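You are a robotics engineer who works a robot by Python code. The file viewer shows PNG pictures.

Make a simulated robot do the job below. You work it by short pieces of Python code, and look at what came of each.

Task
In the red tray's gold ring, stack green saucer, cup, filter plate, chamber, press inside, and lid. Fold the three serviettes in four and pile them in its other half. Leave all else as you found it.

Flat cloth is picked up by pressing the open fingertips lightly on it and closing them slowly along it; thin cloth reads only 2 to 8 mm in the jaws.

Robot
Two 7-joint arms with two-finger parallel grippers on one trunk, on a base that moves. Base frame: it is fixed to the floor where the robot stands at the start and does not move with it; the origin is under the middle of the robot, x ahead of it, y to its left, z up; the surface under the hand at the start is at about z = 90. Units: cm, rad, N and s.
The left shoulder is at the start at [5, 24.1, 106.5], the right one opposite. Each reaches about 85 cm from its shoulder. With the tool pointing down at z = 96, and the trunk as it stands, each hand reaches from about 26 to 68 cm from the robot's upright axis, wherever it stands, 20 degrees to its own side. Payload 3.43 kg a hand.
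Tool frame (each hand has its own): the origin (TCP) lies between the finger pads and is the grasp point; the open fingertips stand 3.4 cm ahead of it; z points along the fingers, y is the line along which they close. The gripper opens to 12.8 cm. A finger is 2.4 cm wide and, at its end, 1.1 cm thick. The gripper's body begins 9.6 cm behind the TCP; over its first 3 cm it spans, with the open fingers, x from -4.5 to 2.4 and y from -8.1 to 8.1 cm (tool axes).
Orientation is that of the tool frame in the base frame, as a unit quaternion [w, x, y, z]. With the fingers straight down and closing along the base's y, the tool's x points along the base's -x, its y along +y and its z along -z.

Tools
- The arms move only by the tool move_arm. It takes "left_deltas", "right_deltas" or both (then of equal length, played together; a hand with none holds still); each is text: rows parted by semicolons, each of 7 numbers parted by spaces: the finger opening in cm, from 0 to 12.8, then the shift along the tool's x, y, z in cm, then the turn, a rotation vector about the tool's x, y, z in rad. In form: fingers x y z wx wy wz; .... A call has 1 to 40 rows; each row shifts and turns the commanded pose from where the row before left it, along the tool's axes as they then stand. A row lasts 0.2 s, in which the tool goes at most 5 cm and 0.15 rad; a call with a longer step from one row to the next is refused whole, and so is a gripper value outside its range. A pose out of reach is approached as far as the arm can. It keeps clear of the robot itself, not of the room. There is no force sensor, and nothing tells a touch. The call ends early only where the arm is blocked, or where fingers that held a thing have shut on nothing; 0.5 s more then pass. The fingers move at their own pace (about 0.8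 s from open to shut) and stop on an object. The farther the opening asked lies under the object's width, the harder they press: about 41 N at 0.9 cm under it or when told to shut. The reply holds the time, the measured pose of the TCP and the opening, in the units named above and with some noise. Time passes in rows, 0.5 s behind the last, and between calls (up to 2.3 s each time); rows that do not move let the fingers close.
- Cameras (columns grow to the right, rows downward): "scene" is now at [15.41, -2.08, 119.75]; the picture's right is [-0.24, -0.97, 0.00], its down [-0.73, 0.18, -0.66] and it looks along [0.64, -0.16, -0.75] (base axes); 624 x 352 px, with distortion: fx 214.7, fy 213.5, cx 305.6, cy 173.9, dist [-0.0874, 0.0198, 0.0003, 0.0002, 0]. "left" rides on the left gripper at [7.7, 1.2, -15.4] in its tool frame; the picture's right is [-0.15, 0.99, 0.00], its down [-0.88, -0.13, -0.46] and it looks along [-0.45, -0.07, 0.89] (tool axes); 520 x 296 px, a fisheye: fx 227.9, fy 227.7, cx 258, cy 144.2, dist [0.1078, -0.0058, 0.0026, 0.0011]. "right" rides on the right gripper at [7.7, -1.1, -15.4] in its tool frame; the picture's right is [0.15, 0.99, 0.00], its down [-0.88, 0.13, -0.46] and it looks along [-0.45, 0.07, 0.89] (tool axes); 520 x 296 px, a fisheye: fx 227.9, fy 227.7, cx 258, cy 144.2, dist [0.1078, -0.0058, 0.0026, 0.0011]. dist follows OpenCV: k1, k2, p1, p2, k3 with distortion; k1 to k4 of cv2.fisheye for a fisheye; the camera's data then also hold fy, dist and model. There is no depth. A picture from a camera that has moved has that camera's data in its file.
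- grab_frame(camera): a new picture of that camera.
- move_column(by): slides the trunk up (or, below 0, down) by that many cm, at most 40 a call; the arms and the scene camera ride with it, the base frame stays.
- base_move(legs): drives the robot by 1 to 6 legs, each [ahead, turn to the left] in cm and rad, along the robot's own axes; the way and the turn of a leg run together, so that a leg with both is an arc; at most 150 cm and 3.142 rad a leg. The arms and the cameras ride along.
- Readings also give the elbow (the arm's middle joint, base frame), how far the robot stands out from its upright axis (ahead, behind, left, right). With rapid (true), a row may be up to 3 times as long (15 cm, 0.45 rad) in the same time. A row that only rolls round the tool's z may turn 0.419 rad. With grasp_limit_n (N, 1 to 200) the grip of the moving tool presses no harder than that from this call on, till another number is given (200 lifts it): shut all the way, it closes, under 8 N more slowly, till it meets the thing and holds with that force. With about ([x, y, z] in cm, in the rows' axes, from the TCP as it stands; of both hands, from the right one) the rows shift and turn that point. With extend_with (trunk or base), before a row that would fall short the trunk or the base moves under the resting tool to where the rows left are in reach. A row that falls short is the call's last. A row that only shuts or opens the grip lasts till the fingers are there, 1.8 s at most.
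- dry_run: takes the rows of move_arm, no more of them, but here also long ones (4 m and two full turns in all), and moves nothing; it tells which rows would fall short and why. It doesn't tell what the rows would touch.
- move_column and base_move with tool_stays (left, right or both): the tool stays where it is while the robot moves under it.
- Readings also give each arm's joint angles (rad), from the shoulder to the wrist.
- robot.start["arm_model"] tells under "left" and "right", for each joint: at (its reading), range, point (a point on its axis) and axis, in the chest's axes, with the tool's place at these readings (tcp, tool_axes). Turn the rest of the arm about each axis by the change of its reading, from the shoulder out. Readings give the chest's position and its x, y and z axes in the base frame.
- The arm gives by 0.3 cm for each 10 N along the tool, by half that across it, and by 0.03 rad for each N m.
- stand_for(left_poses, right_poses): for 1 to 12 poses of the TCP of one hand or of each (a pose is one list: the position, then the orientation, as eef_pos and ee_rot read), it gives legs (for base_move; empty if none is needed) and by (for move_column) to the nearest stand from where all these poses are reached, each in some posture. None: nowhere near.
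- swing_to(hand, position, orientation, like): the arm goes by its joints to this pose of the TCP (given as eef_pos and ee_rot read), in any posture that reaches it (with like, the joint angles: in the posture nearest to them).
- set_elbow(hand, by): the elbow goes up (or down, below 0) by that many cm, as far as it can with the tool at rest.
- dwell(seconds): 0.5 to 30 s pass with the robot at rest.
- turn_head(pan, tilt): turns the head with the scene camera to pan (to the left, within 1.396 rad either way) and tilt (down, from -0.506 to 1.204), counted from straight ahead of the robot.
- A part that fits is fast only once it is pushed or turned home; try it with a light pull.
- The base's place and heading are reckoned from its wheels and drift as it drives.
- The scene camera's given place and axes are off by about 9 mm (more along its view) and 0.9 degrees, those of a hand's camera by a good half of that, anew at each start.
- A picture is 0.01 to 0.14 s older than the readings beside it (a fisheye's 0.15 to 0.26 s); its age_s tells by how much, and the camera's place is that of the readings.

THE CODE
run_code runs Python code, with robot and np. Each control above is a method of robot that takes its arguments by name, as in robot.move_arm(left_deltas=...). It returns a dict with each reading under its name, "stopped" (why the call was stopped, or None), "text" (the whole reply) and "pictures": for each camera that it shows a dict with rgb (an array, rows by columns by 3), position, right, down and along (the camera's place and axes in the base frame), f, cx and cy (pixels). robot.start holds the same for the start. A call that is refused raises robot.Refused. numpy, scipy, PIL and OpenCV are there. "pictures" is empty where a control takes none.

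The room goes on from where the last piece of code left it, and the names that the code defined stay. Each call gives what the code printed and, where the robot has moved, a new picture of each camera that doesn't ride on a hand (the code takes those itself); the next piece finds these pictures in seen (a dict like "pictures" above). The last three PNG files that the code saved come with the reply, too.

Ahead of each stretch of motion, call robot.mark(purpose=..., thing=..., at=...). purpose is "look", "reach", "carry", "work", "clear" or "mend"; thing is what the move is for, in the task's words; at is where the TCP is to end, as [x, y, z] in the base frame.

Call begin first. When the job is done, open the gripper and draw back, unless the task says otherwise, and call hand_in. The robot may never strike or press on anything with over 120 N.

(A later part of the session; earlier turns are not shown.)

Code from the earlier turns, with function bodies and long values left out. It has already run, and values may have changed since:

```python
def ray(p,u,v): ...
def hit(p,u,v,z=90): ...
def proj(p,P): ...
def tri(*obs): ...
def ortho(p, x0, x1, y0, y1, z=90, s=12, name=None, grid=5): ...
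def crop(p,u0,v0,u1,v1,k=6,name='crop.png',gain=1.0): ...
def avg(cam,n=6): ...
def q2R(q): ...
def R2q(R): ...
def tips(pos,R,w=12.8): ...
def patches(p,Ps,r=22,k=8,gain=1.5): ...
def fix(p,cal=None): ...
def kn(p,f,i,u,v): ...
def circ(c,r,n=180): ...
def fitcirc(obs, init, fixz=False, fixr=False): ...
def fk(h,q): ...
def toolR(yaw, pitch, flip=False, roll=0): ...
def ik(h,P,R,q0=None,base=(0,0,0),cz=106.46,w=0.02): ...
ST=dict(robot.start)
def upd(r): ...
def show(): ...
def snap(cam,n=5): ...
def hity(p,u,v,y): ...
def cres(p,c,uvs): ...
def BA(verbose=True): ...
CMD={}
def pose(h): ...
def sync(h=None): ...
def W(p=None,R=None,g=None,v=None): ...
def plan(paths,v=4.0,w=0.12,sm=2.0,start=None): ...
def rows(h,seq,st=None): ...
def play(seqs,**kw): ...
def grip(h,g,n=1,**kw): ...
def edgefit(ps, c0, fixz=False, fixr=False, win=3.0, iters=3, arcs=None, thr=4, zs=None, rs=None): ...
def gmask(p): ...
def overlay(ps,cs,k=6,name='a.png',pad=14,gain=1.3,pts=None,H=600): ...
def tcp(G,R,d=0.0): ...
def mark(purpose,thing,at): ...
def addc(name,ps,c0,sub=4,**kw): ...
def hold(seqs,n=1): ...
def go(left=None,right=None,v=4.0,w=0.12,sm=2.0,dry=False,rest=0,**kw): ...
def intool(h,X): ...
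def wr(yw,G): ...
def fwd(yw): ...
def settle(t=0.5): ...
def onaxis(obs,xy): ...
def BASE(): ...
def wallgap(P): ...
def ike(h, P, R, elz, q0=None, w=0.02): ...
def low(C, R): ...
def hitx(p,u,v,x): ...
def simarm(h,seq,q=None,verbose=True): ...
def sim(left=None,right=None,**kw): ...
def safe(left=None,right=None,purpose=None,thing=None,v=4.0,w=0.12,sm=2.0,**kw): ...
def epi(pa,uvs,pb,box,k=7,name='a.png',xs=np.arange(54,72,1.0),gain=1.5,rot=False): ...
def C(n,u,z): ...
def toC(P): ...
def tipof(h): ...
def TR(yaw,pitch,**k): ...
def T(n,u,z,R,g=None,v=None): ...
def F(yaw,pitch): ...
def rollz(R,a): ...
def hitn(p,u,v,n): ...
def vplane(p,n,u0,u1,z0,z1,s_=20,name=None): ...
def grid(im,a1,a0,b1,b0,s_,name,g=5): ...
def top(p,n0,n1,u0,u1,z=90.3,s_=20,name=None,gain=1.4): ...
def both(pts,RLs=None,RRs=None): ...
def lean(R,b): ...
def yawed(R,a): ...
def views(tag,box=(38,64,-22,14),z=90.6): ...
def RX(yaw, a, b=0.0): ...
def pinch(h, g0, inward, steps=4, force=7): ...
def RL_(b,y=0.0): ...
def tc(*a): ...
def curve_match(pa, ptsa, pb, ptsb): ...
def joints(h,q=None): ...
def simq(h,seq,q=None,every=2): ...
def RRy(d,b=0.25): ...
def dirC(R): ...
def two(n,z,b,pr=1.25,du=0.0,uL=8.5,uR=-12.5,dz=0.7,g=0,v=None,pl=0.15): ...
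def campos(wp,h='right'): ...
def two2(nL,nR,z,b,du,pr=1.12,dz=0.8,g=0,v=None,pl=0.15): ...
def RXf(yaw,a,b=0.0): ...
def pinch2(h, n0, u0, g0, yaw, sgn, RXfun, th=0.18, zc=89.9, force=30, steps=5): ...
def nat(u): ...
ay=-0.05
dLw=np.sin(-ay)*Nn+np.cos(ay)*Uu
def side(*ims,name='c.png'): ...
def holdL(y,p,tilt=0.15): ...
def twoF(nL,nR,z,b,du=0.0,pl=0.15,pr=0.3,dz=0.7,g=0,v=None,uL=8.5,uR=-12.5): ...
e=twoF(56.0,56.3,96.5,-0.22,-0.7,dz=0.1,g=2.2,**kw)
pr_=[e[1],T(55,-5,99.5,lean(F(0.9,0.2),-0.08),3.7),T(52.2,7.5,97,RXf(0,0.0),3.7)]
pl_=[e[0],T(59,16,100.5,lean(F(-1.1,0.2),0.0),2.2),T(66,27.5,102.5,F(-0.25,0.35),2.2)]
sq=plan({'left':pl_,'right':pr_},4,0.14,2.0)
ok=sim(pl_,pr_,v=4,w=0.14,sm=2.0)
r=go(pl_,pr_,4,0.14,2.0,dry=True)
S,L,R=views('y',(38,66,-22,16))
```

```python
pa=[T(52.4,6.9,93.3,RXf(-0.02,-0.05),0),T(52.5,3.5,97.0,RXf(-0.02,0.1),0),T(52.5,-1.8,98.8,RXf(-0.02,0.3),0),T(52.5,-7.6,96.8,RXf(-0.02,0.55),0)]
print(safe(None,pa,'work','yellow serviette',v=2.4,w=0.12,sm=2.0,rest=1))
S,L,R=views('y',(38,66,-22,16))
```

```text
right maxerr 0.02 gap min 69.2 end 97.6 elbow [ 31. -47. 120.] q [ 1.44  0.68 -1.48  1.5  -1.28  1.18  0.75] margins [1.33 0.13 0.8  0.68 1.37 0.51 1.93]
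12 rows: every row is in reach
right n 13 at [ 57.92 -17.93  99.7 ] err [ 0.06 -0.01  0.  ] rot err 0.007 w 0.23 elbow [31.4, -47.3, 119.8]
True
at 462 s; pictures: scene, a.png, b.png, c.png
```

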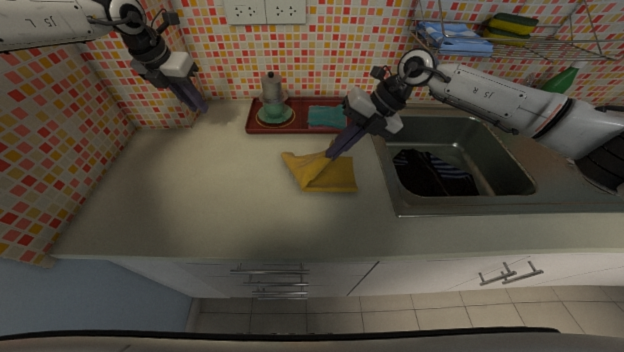

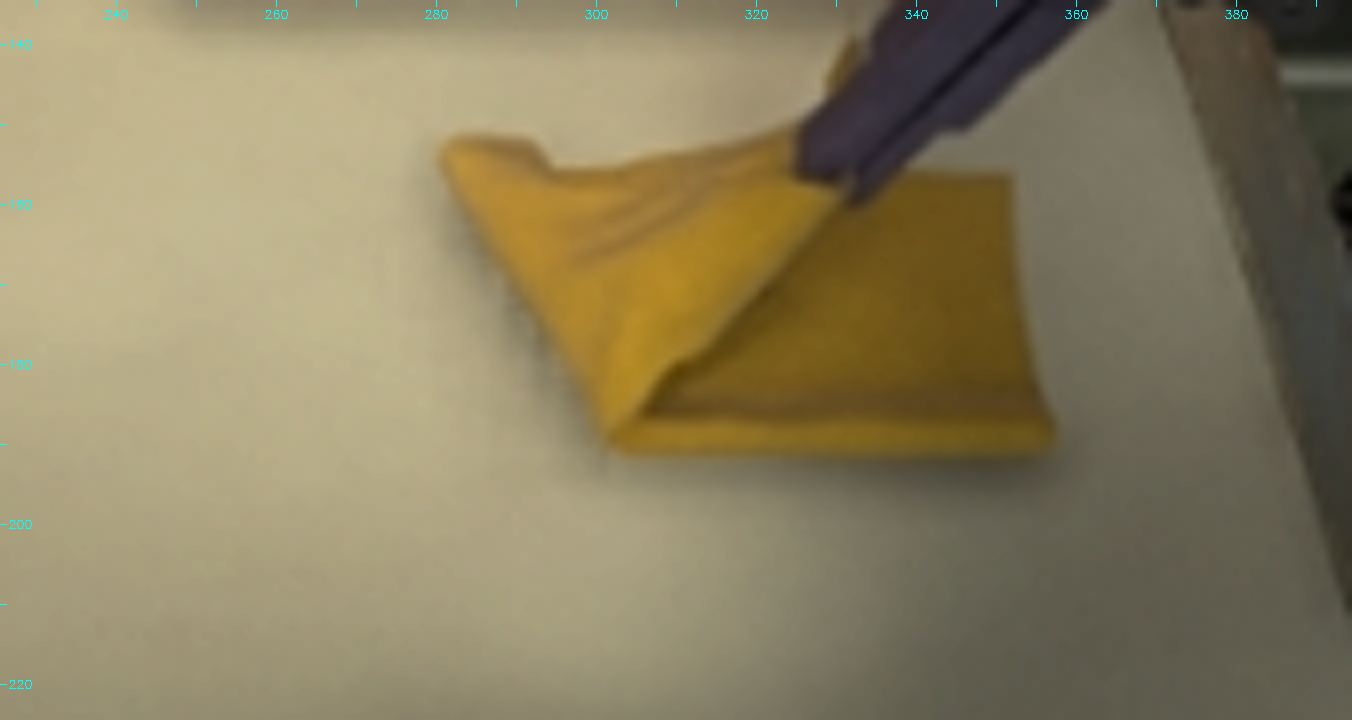

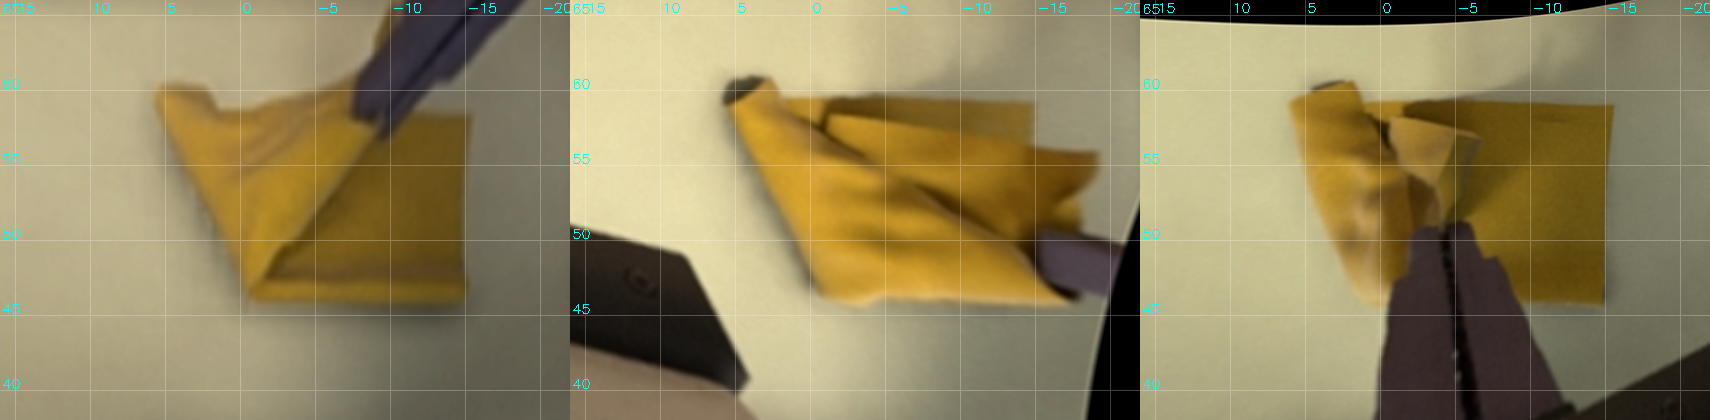

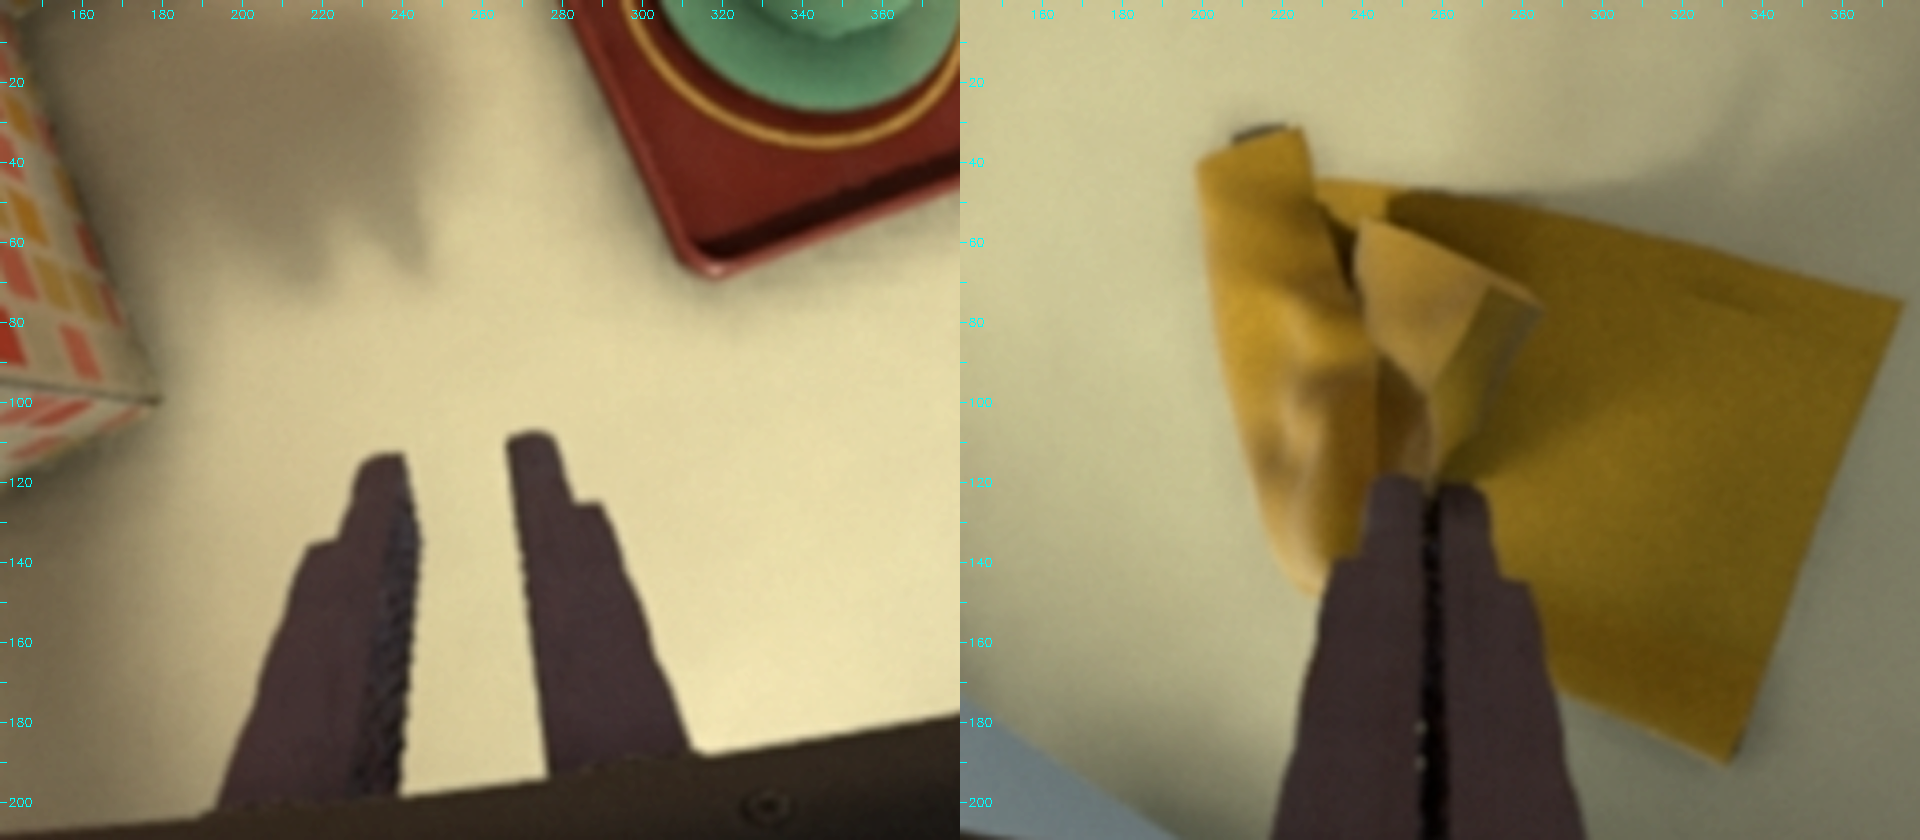

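```python
S,L,R=snap('scene',10),snap('left',10),snap('right',10)
crop(S,272,128,366,198,14,'a.png',1.5)
uv=proj(L,[C(52,-5,93)])[0];print(uv)
u_,v_=uv.astype(int)
crop(L,max(u_-60,0),max(v_-60,0),min(u_+60,520),min(v_+60,296),9,'b.png',1.4)
crop(R,185,20,345,200,6,'c.png',1.5)
```

```text
[475.97559784 125.67808946]
at 462 s; pictures: a.png, b.png, c.png
```

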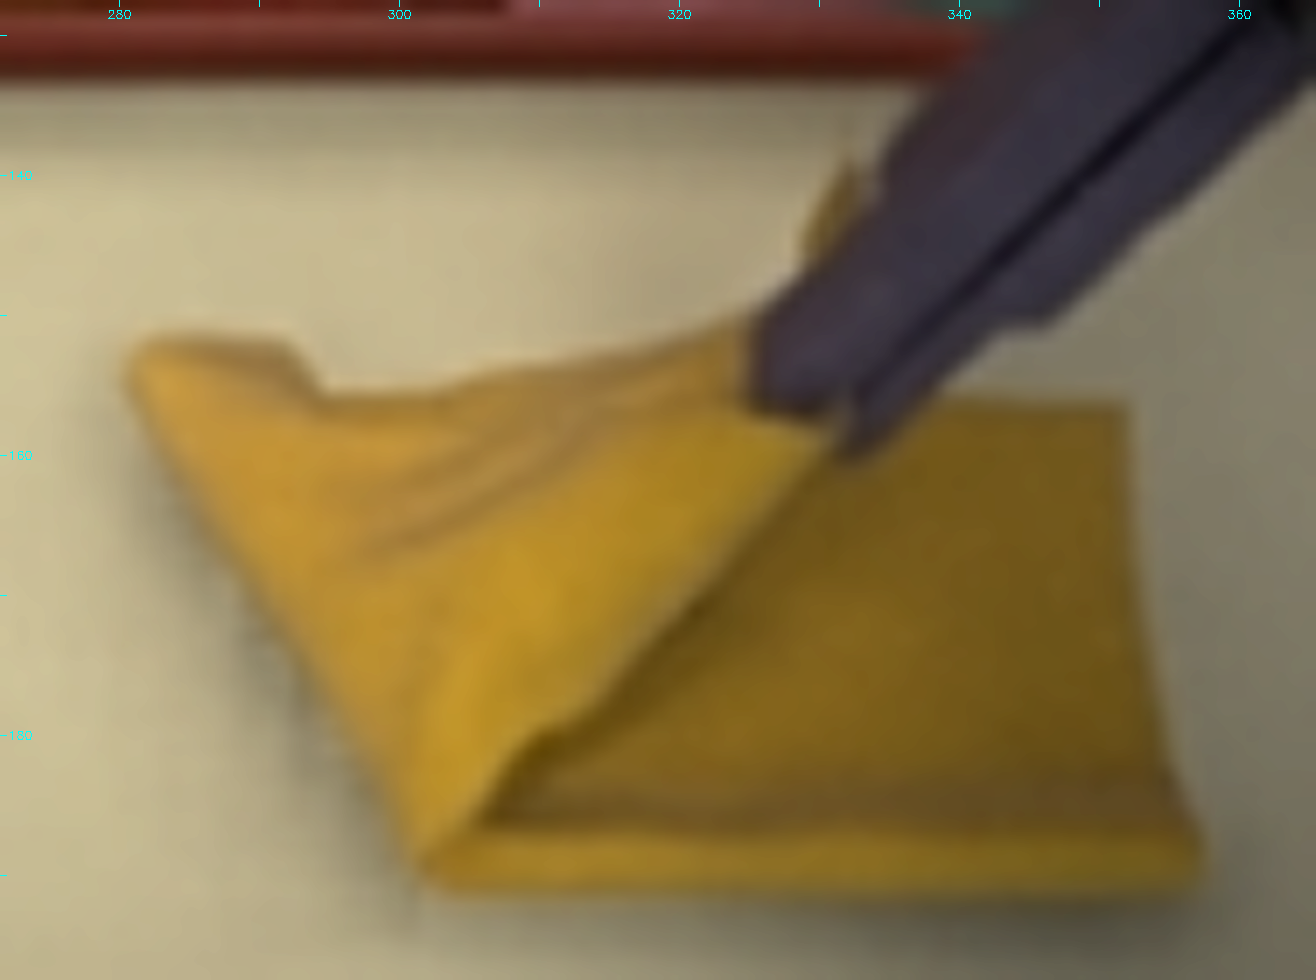

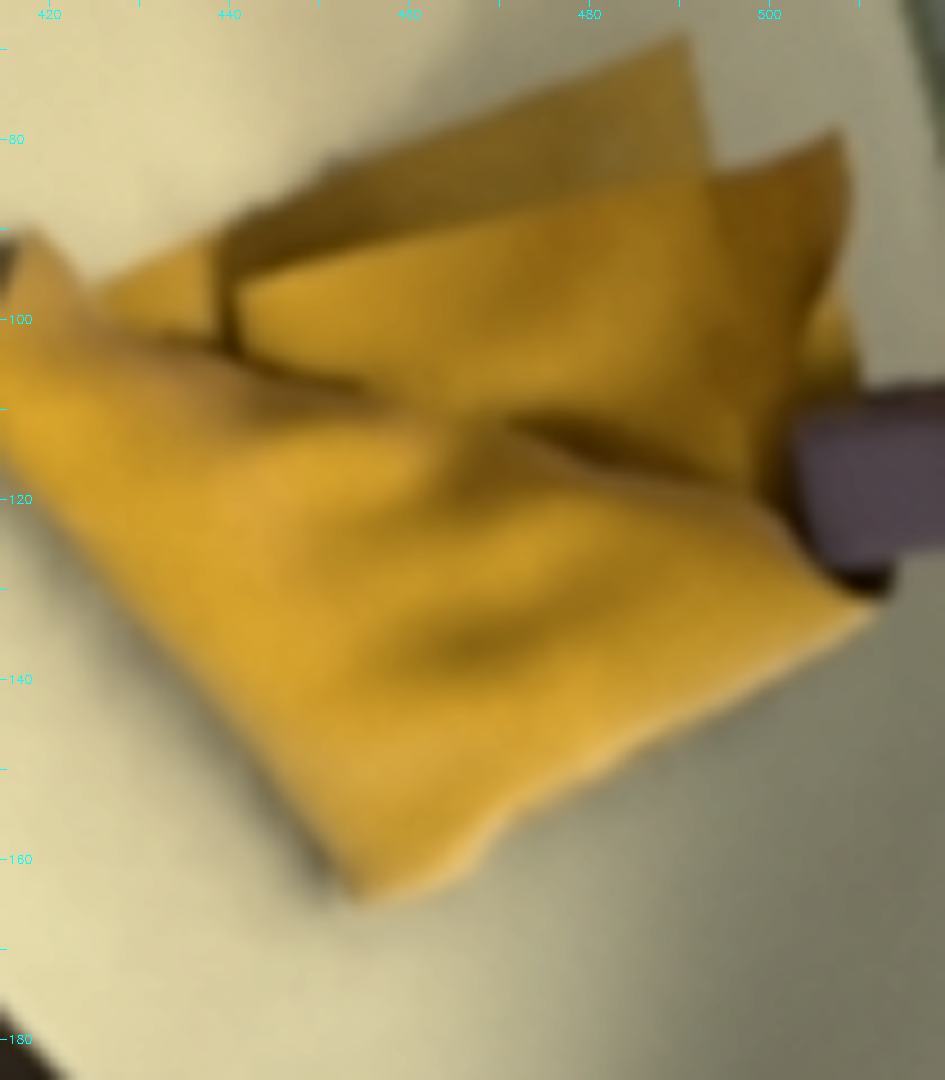

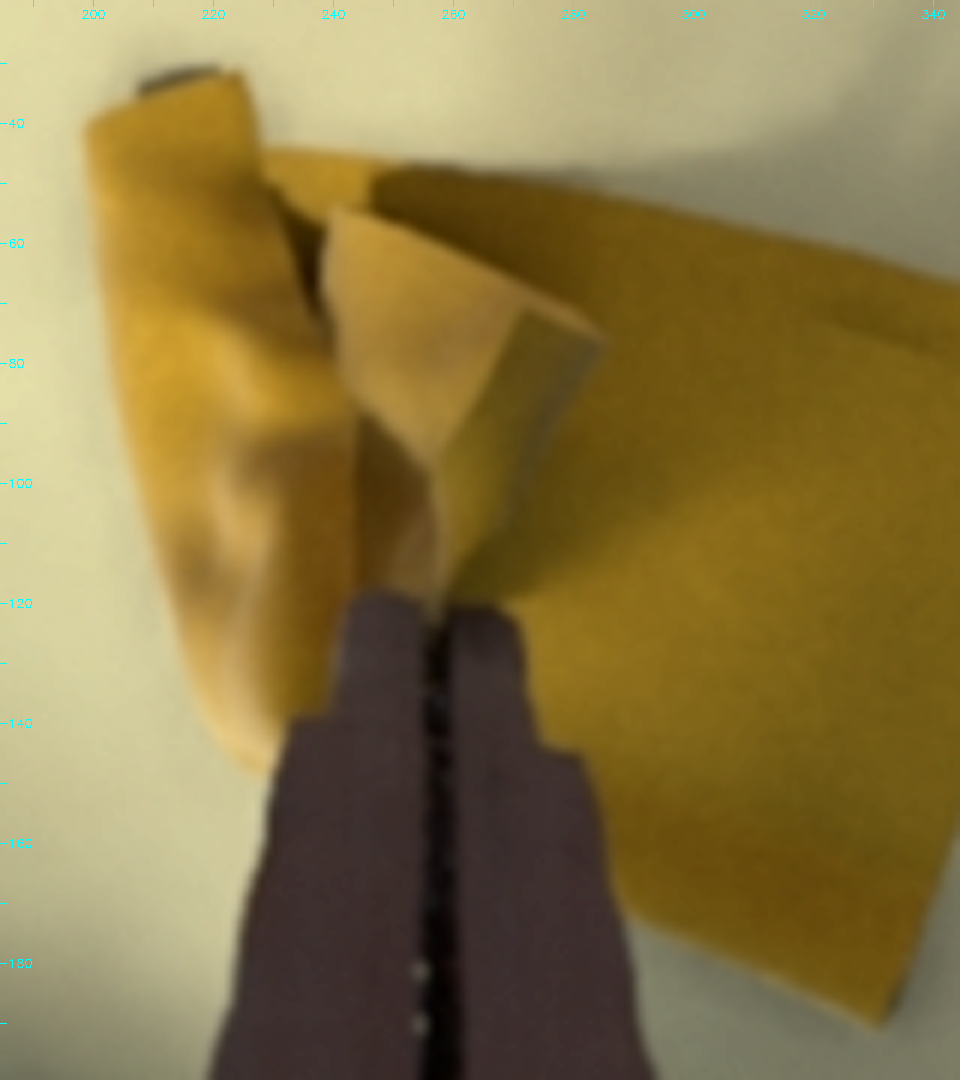

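```python
print('tip',toC(tipof('right')).round(1))
for nm,obs in [('ear L507/R272',((L,507.5,79),(R,272,71))),('ear L507/R285',((L,507.5,79),(R,285,76))),('ear L507/S332',((L,507.5,79),(S,332,137))),('S332/R272',((S,332,137),(R,272,71))),('S332/R285',((S,332,137),(R,285,76))),('L508,99/R285',((L,508,99),(R,285,76))),
   ('fold',((L,441,97),(R,240,54))),('Fb',((L,418,90),(R,224,32),(S,292,151.5))),('K',((L,511,132),(S,331,158))),('crease near',((L,454,165),(S,302,190))),('notch',((L,470,156),(S,311,179)))]:
    X,res=tri(*obs);print(nm,toC(X).round(1),res)
```

```text
tip [52.6 -7.6 96.8]
ear L507/R272 [58.2 -8.8 98. ] [0.03, 0.03]
ear L507/R285 [58.  -9.6 97.4] [0.06, 0.06]
ear L507/S332 [58.3 -8.7 98.1] [0.05, 0.05]
S332/R272 [58.2 -8.8 98.2] [0.08, 0.08]
S332/R285 [58.2 -9.3 97.9] [0.57, 0.57]
L508,99/R285 [56.5 -9.1 96.9] [1.38, 1.38]
fold [58.3 -1.  91. ] [0.05, 0.05]
Fb [60.7  2.3 90.2] [0.1, 0.16, 0.09]
K [50.5 -7.6 97.9] [0.28, 0.28]
crease near [46.3 -0.7 90.6] [0.05, 0.05]
notch [47.8 -2.7 93. ] [0.34, 0.34]
at 462 s; pictures: none, as the robot has not moved
```

```python
pa=[T(52.4,-1.8,98.8,RXf(-0.02,0.3),0),T(52.2,3.8,97.2,RXf(-0.02,0.05),0),T(52.1,7.9,94.0,RXf(-0.02,-0.12),0)]
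print(safe(None,pa,'mend','yellow serviette',v=2.2,w=0.12,sm=2.0,rest=1))
S,L,R=views('y',(38,66,-22,16))
```

```text
right maxerr 0.01 gap min 68.0 end 68.0 elbow [ 39. -19. 123.] q [ 1.6  -0.32 -1.75  0.67 -1.47  1.58  1.  ] margins [1.32 0.08 0.82 0.64 1.39 0.43 1.92]
11 rows: every row is in reach
right n 12 at [59.94 -0.5  97.41] err [ 0.07 -0.15  0.03] rot err 0.007 w 0.23 elbow [39.0, -18.8, 123.3]
True
at 465 s; pictures: scene, a.png, b.png, c.png
```

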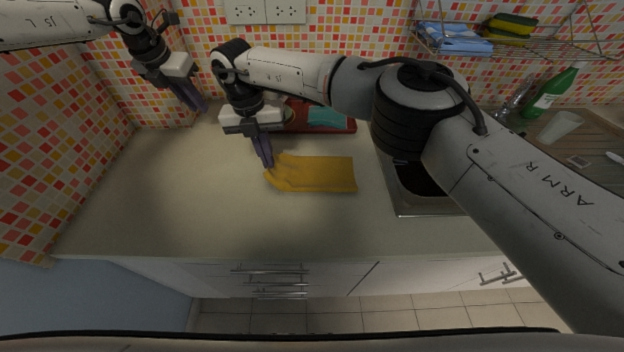

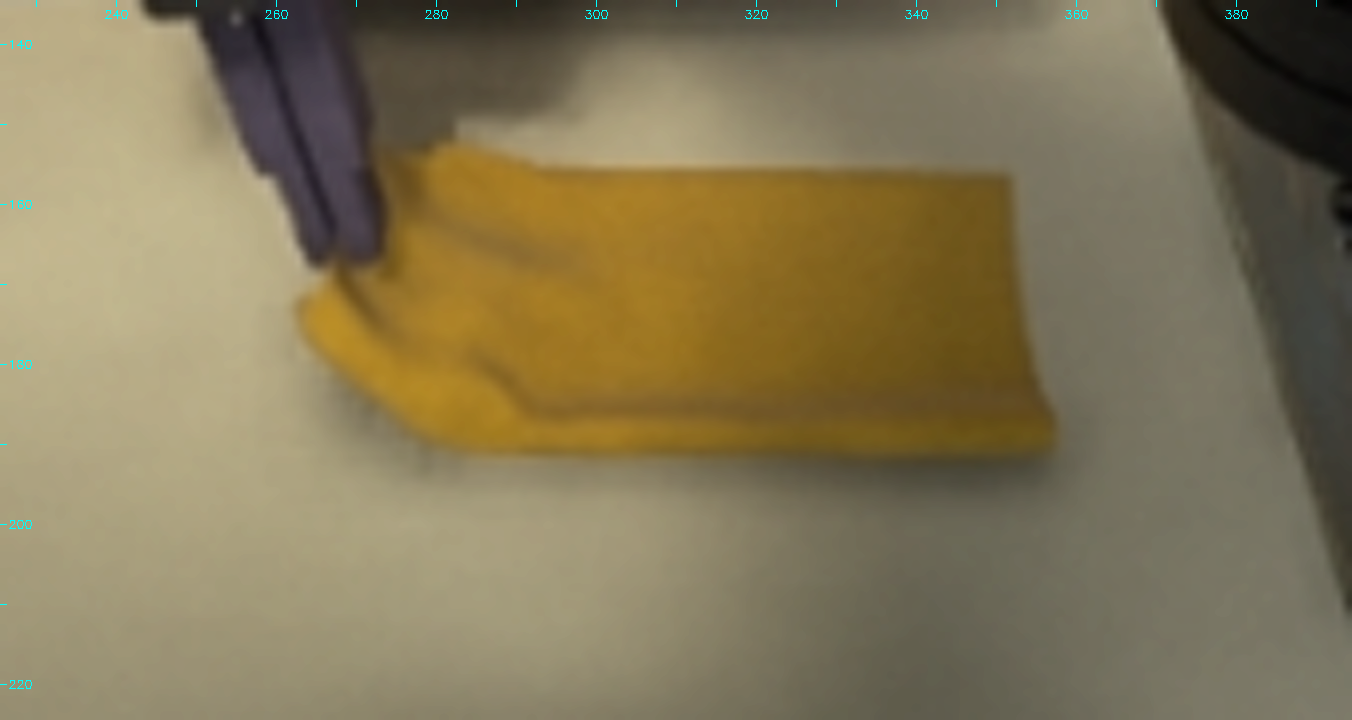

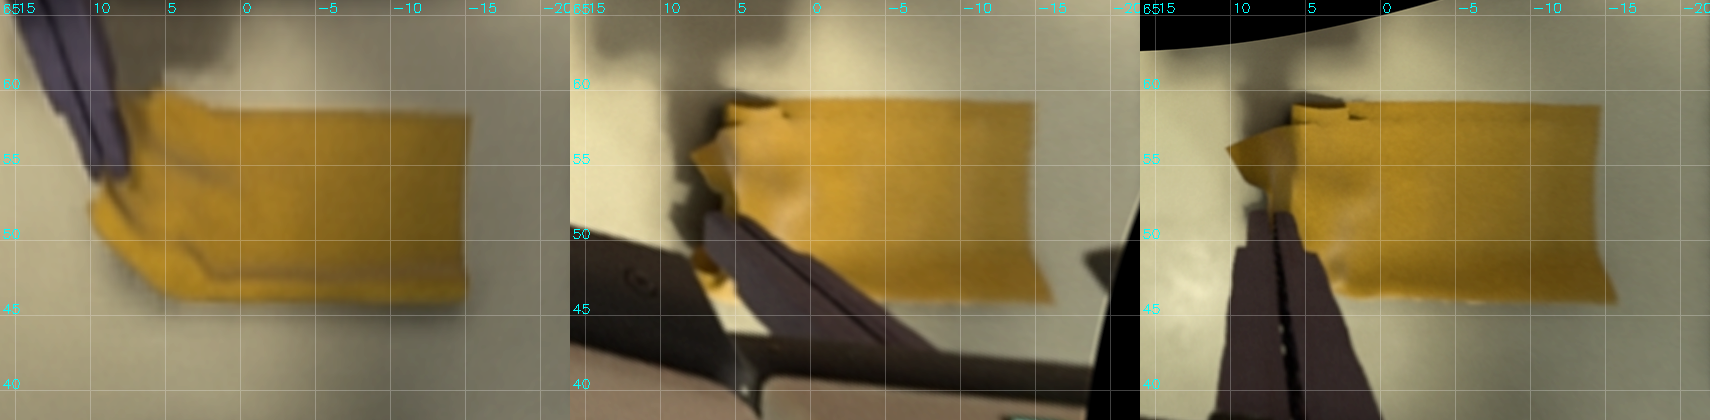

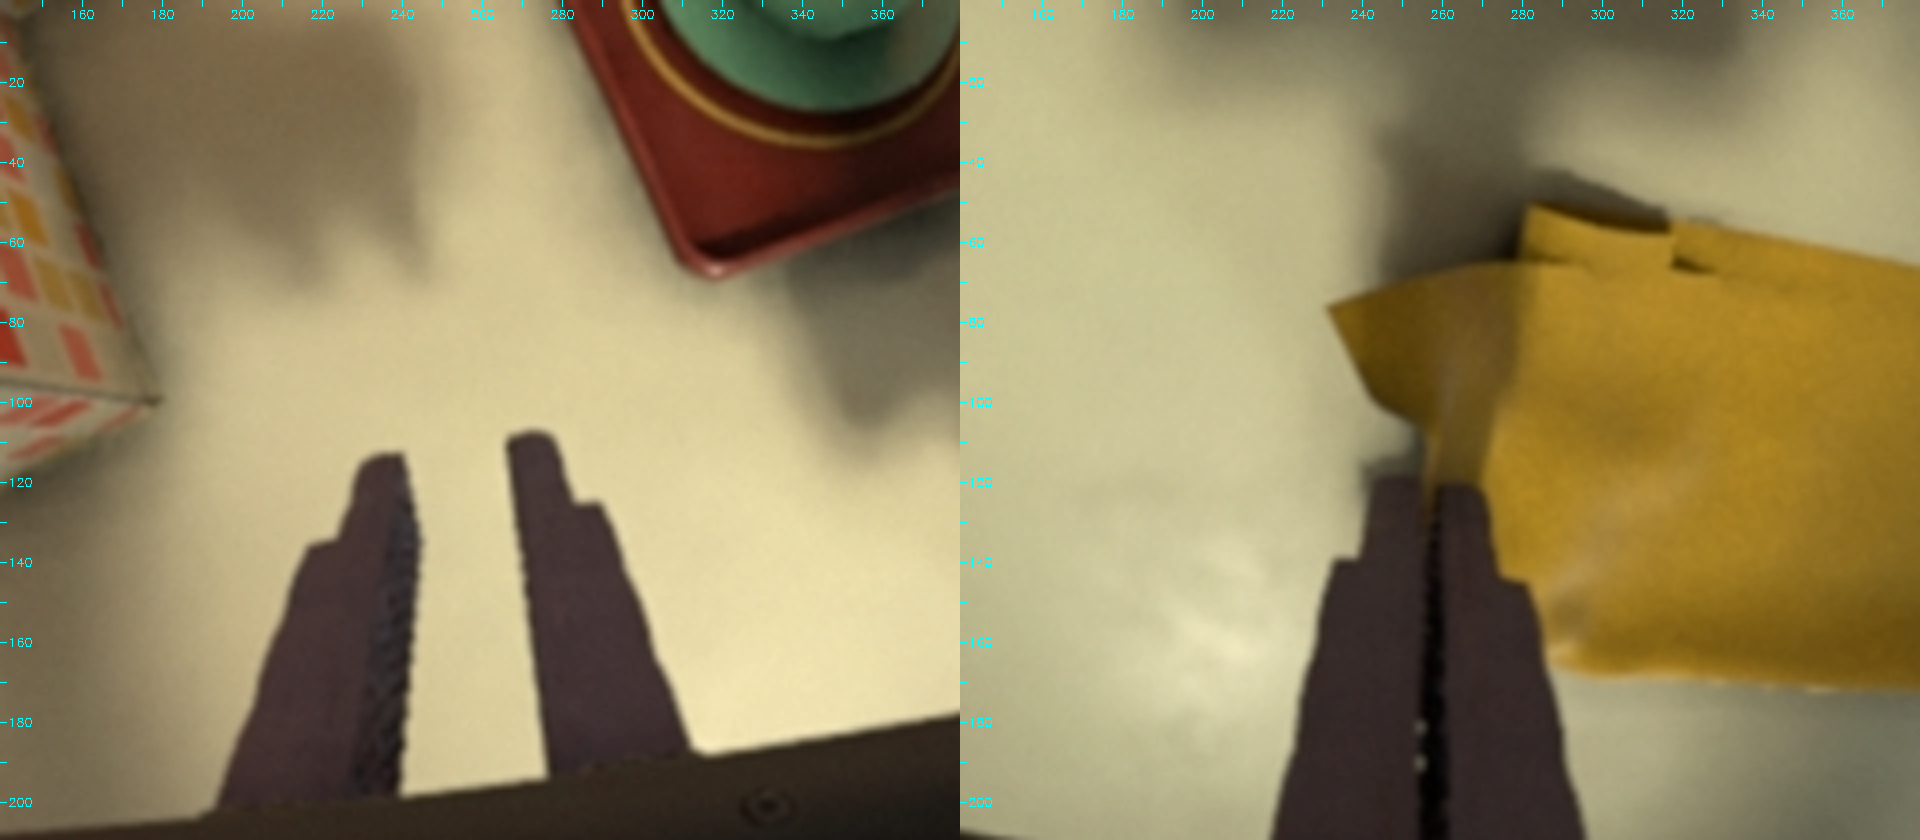

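```python
S,L,R=snap('scene',10),snap('left',10),snap('right',10)
crop(S,252,140,312,198,16,'a.png',1.5)
u_,v_=proj(L,[C(54,5,92)])[0].astype(int);print(u_,v_)
crop(L,u_-45,v_-55,u_+45,v_+55,10,'b.png',1.4)
crop(R,220,25,360,135,10,'c.png',1.4)
```

```text
424 136
at 465 s; pictures: a.png, b.png, c.png
```

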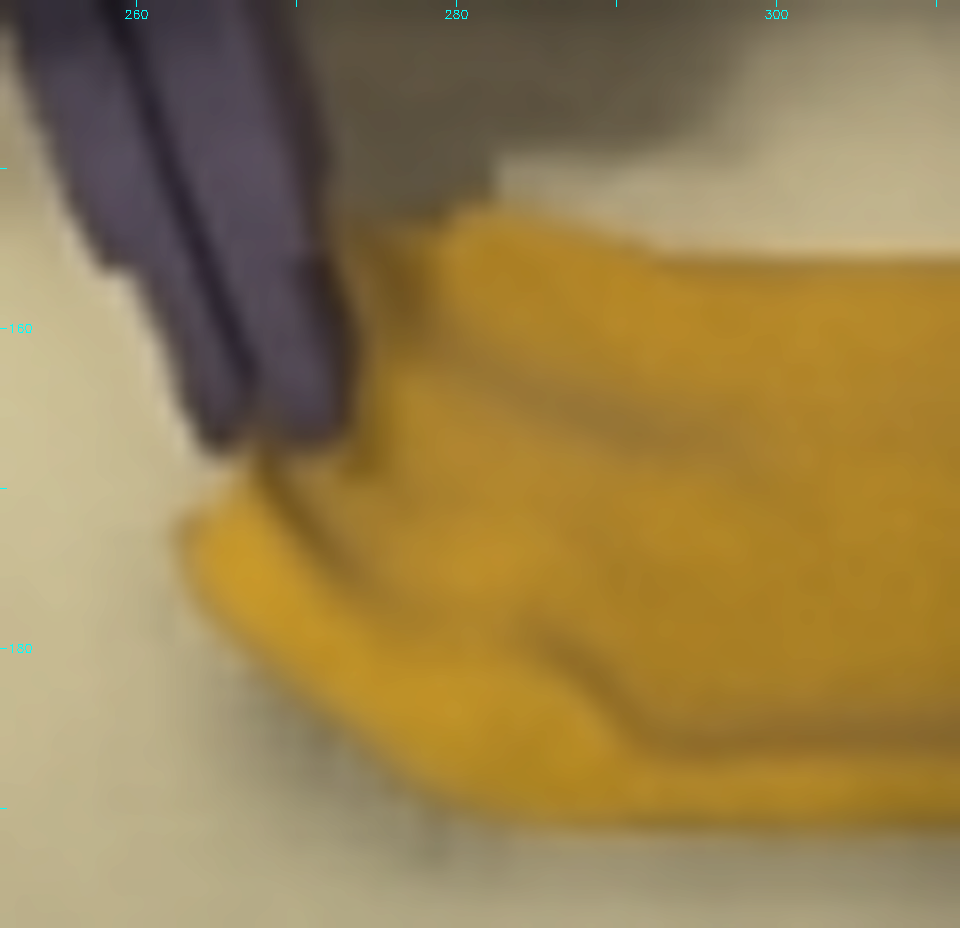

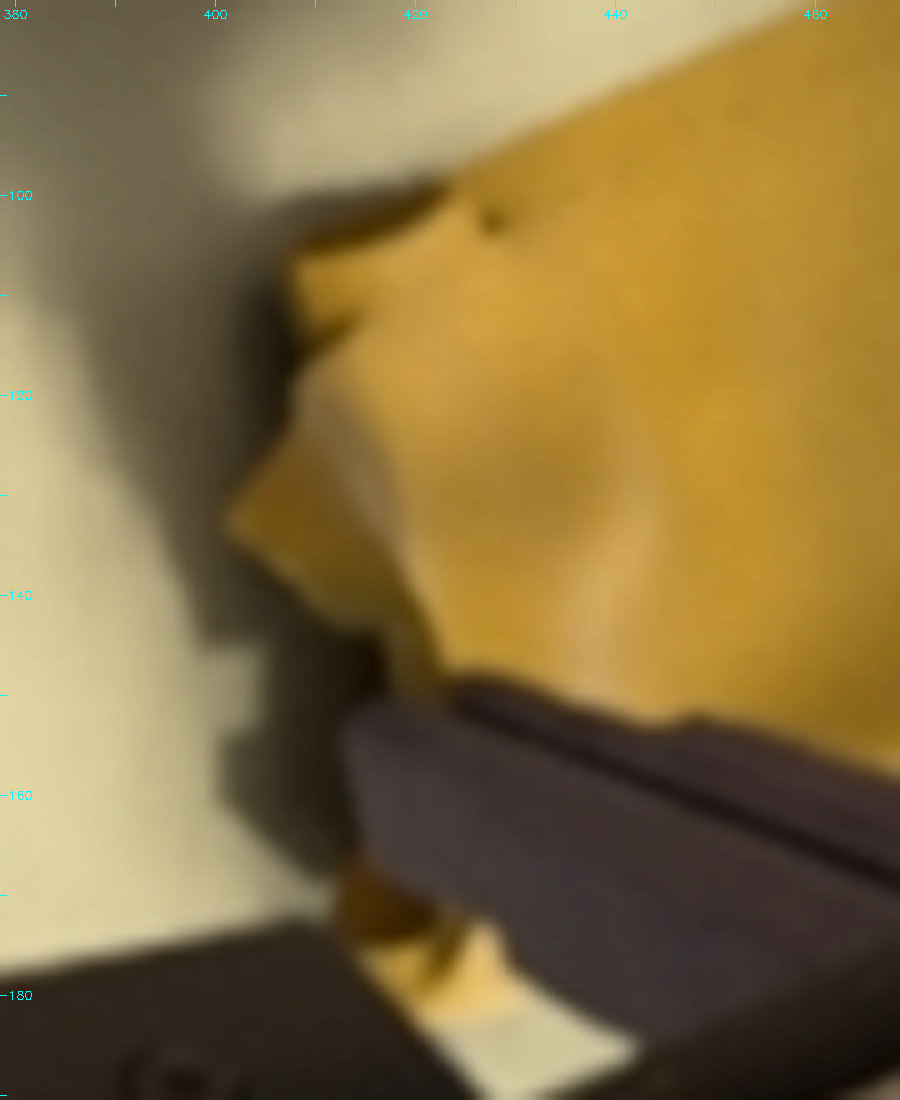

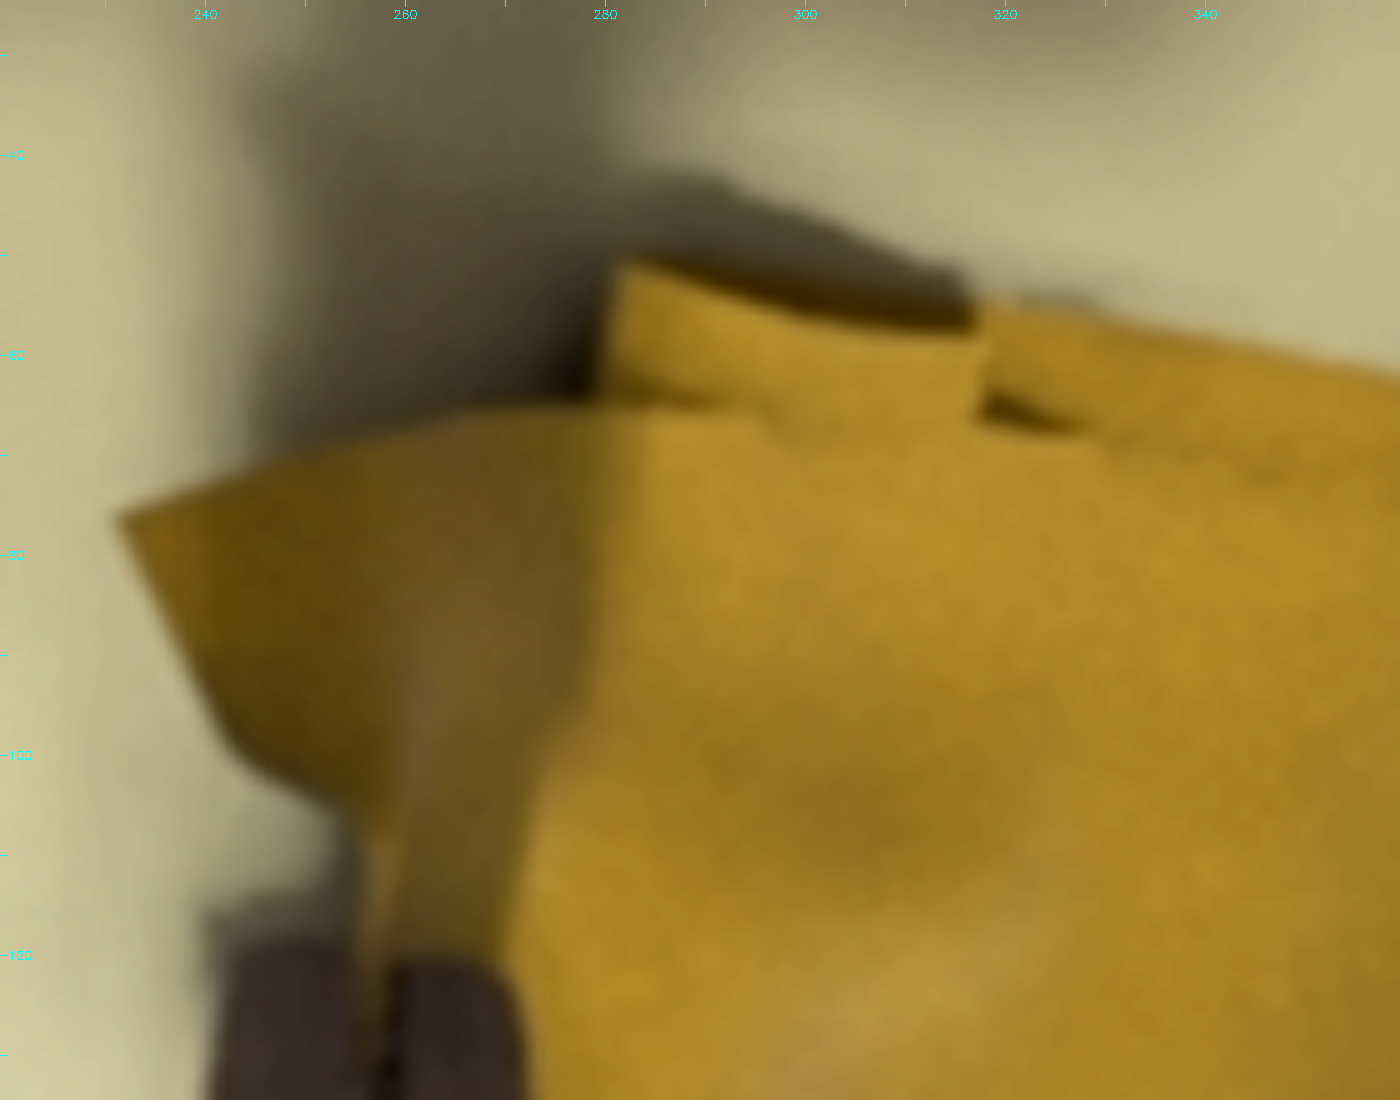

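```python
mark('mend','yellow serviette',C(52.2,8.9,95))
go(right=[T(52.1,8.9,91.6,RXf(-0.02,-0.2),0,1.6)],sm=1.5,rest=0)
go(right=[T(52.1,9.6,91.7,RXf(-0.02,-0.2),2.6,0.6)],sm=1,rest=1)
pa=[T(52,10.0,95.5,RXf(-0.02,-0.15),2.8),T(50.5,4,96.5,RXf(-0.02,-0.08),6.5),T(49,-1.8,95.0,RXf(-0.02,0),6.5)]
print(safe(None,pa,'reach','yellow serviette',v=3.2,w=0.12,sm=2.0,rest=1))
S,L,R=views('y',(38,66,-22,16))
```

```text
right n 4 at [59.95 -0.52 97.43] err [-0.1  -1.43  2.5 ] rot err 0.088 w 0.23 elbow [39.0, -18.8, 123.3]
right n 4 at [59.96 -0.53 97.43] err [-0.18 -2.13  2.4 ] rot err 0.088 w 2.62 elbow [39.0, -18.8, 123.3]
right maxerr 8.03 gap min 67.2 end 84.1 elbow [ 39. -35. 124.] q [ 1.62  0.21 -1.67  1.39 -1.51  1.49  1.2 ] margins [1.33 0.05 0.72 0.59 1.34 0.38 1.8 ]
NOT MOVED: model
False
at 466 s; pictures: scene, a.png, b.png, c.png
```

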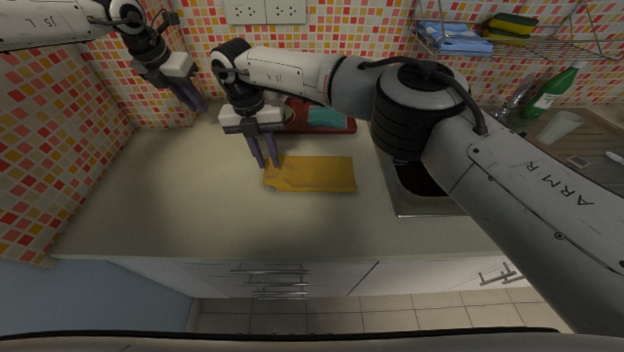

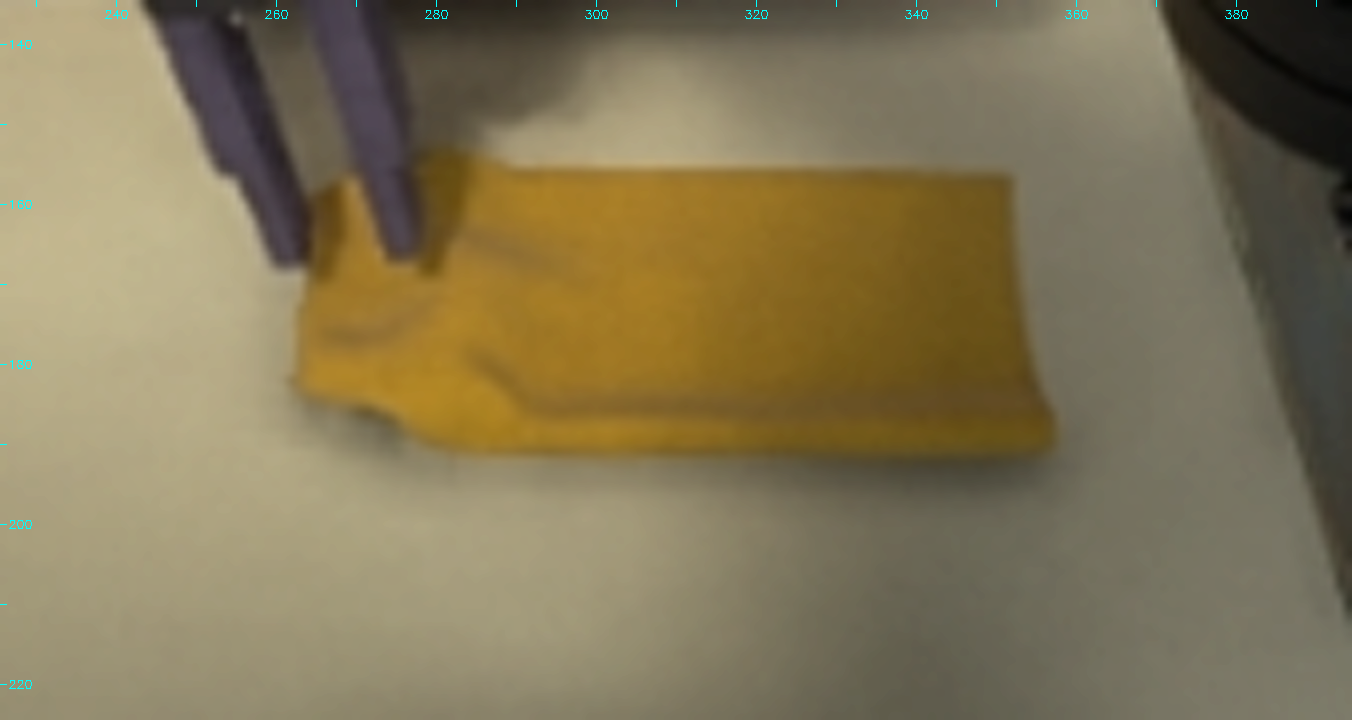

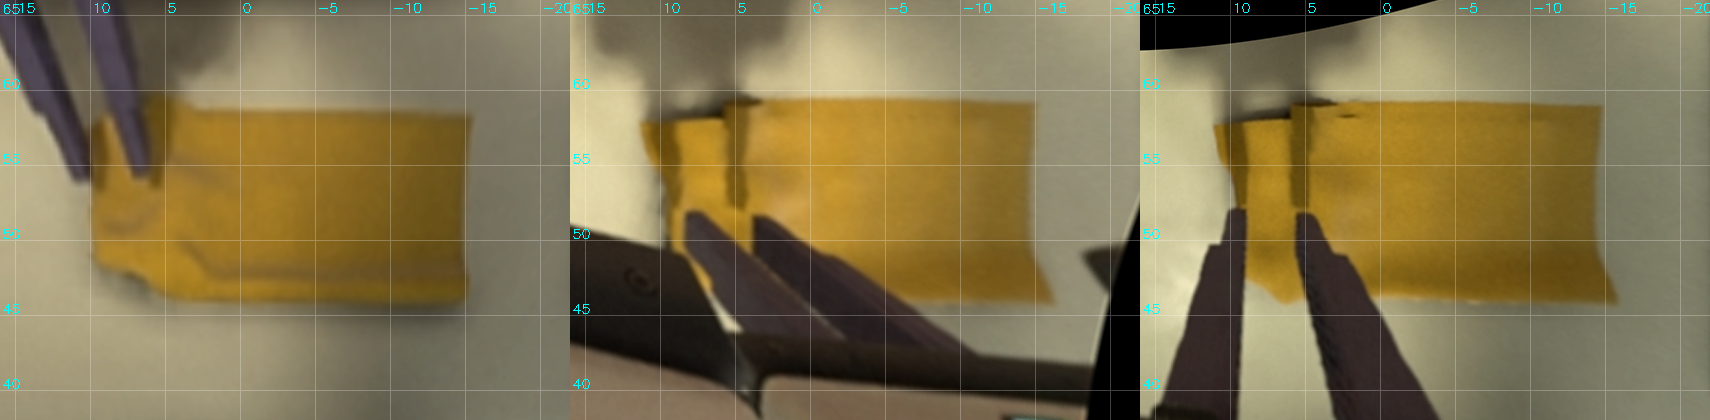

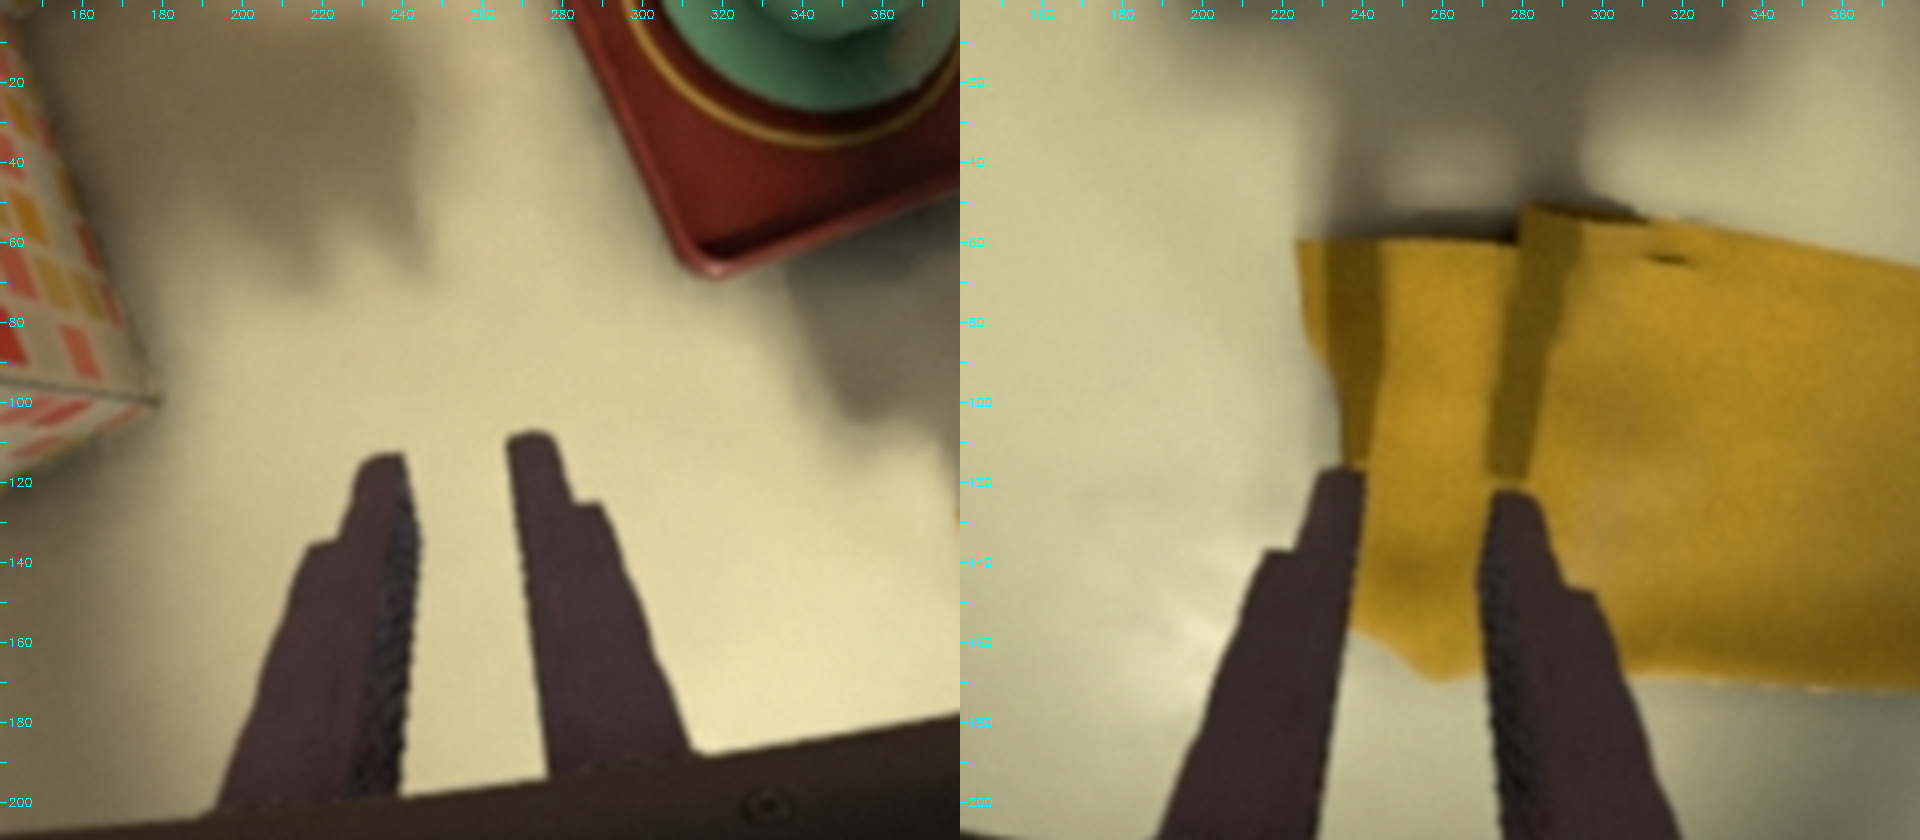

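```python
sync('right')
print(toC(tipof('right')).round(1),CMD['right'][2])
pa=[T(51.5,6.8,96,RXf(-0.02,-0.06),3.0),T(50.3,2,96.3,RXf(-0.02,-0.02),6.5),T(49,-1.8,95.0,RXf(-0.02,0),6.5)]
print(safe(None,pa,'reach','yellow serviette',v=3.0,w=0.12,sm=2.0,rest=1))
S,L,R=views('y',(38,66,-22,16))
```

```text
[52.2  7.8 94.1] 2.6
right maxerr 0.02 gap min 69.8 end 84.1 elbow [ 39. -35. 125.] q [ 1.64  0.21 -1.7   1.39 -1.48  1.47  1.2 ] margins [1.32 0.14 0.84 0.73 1.38 0.44 1.81]
6 rows: every row is in reach
right n 7 at [55.4  -9.94 98.39] err [-0.04  0.01 -0.01] rot err 0.006 w 6.5 elbow [38.6, -34.7, 124.9]
True
at 467 s; pictures: scene, a.png, b.png, c.png
```

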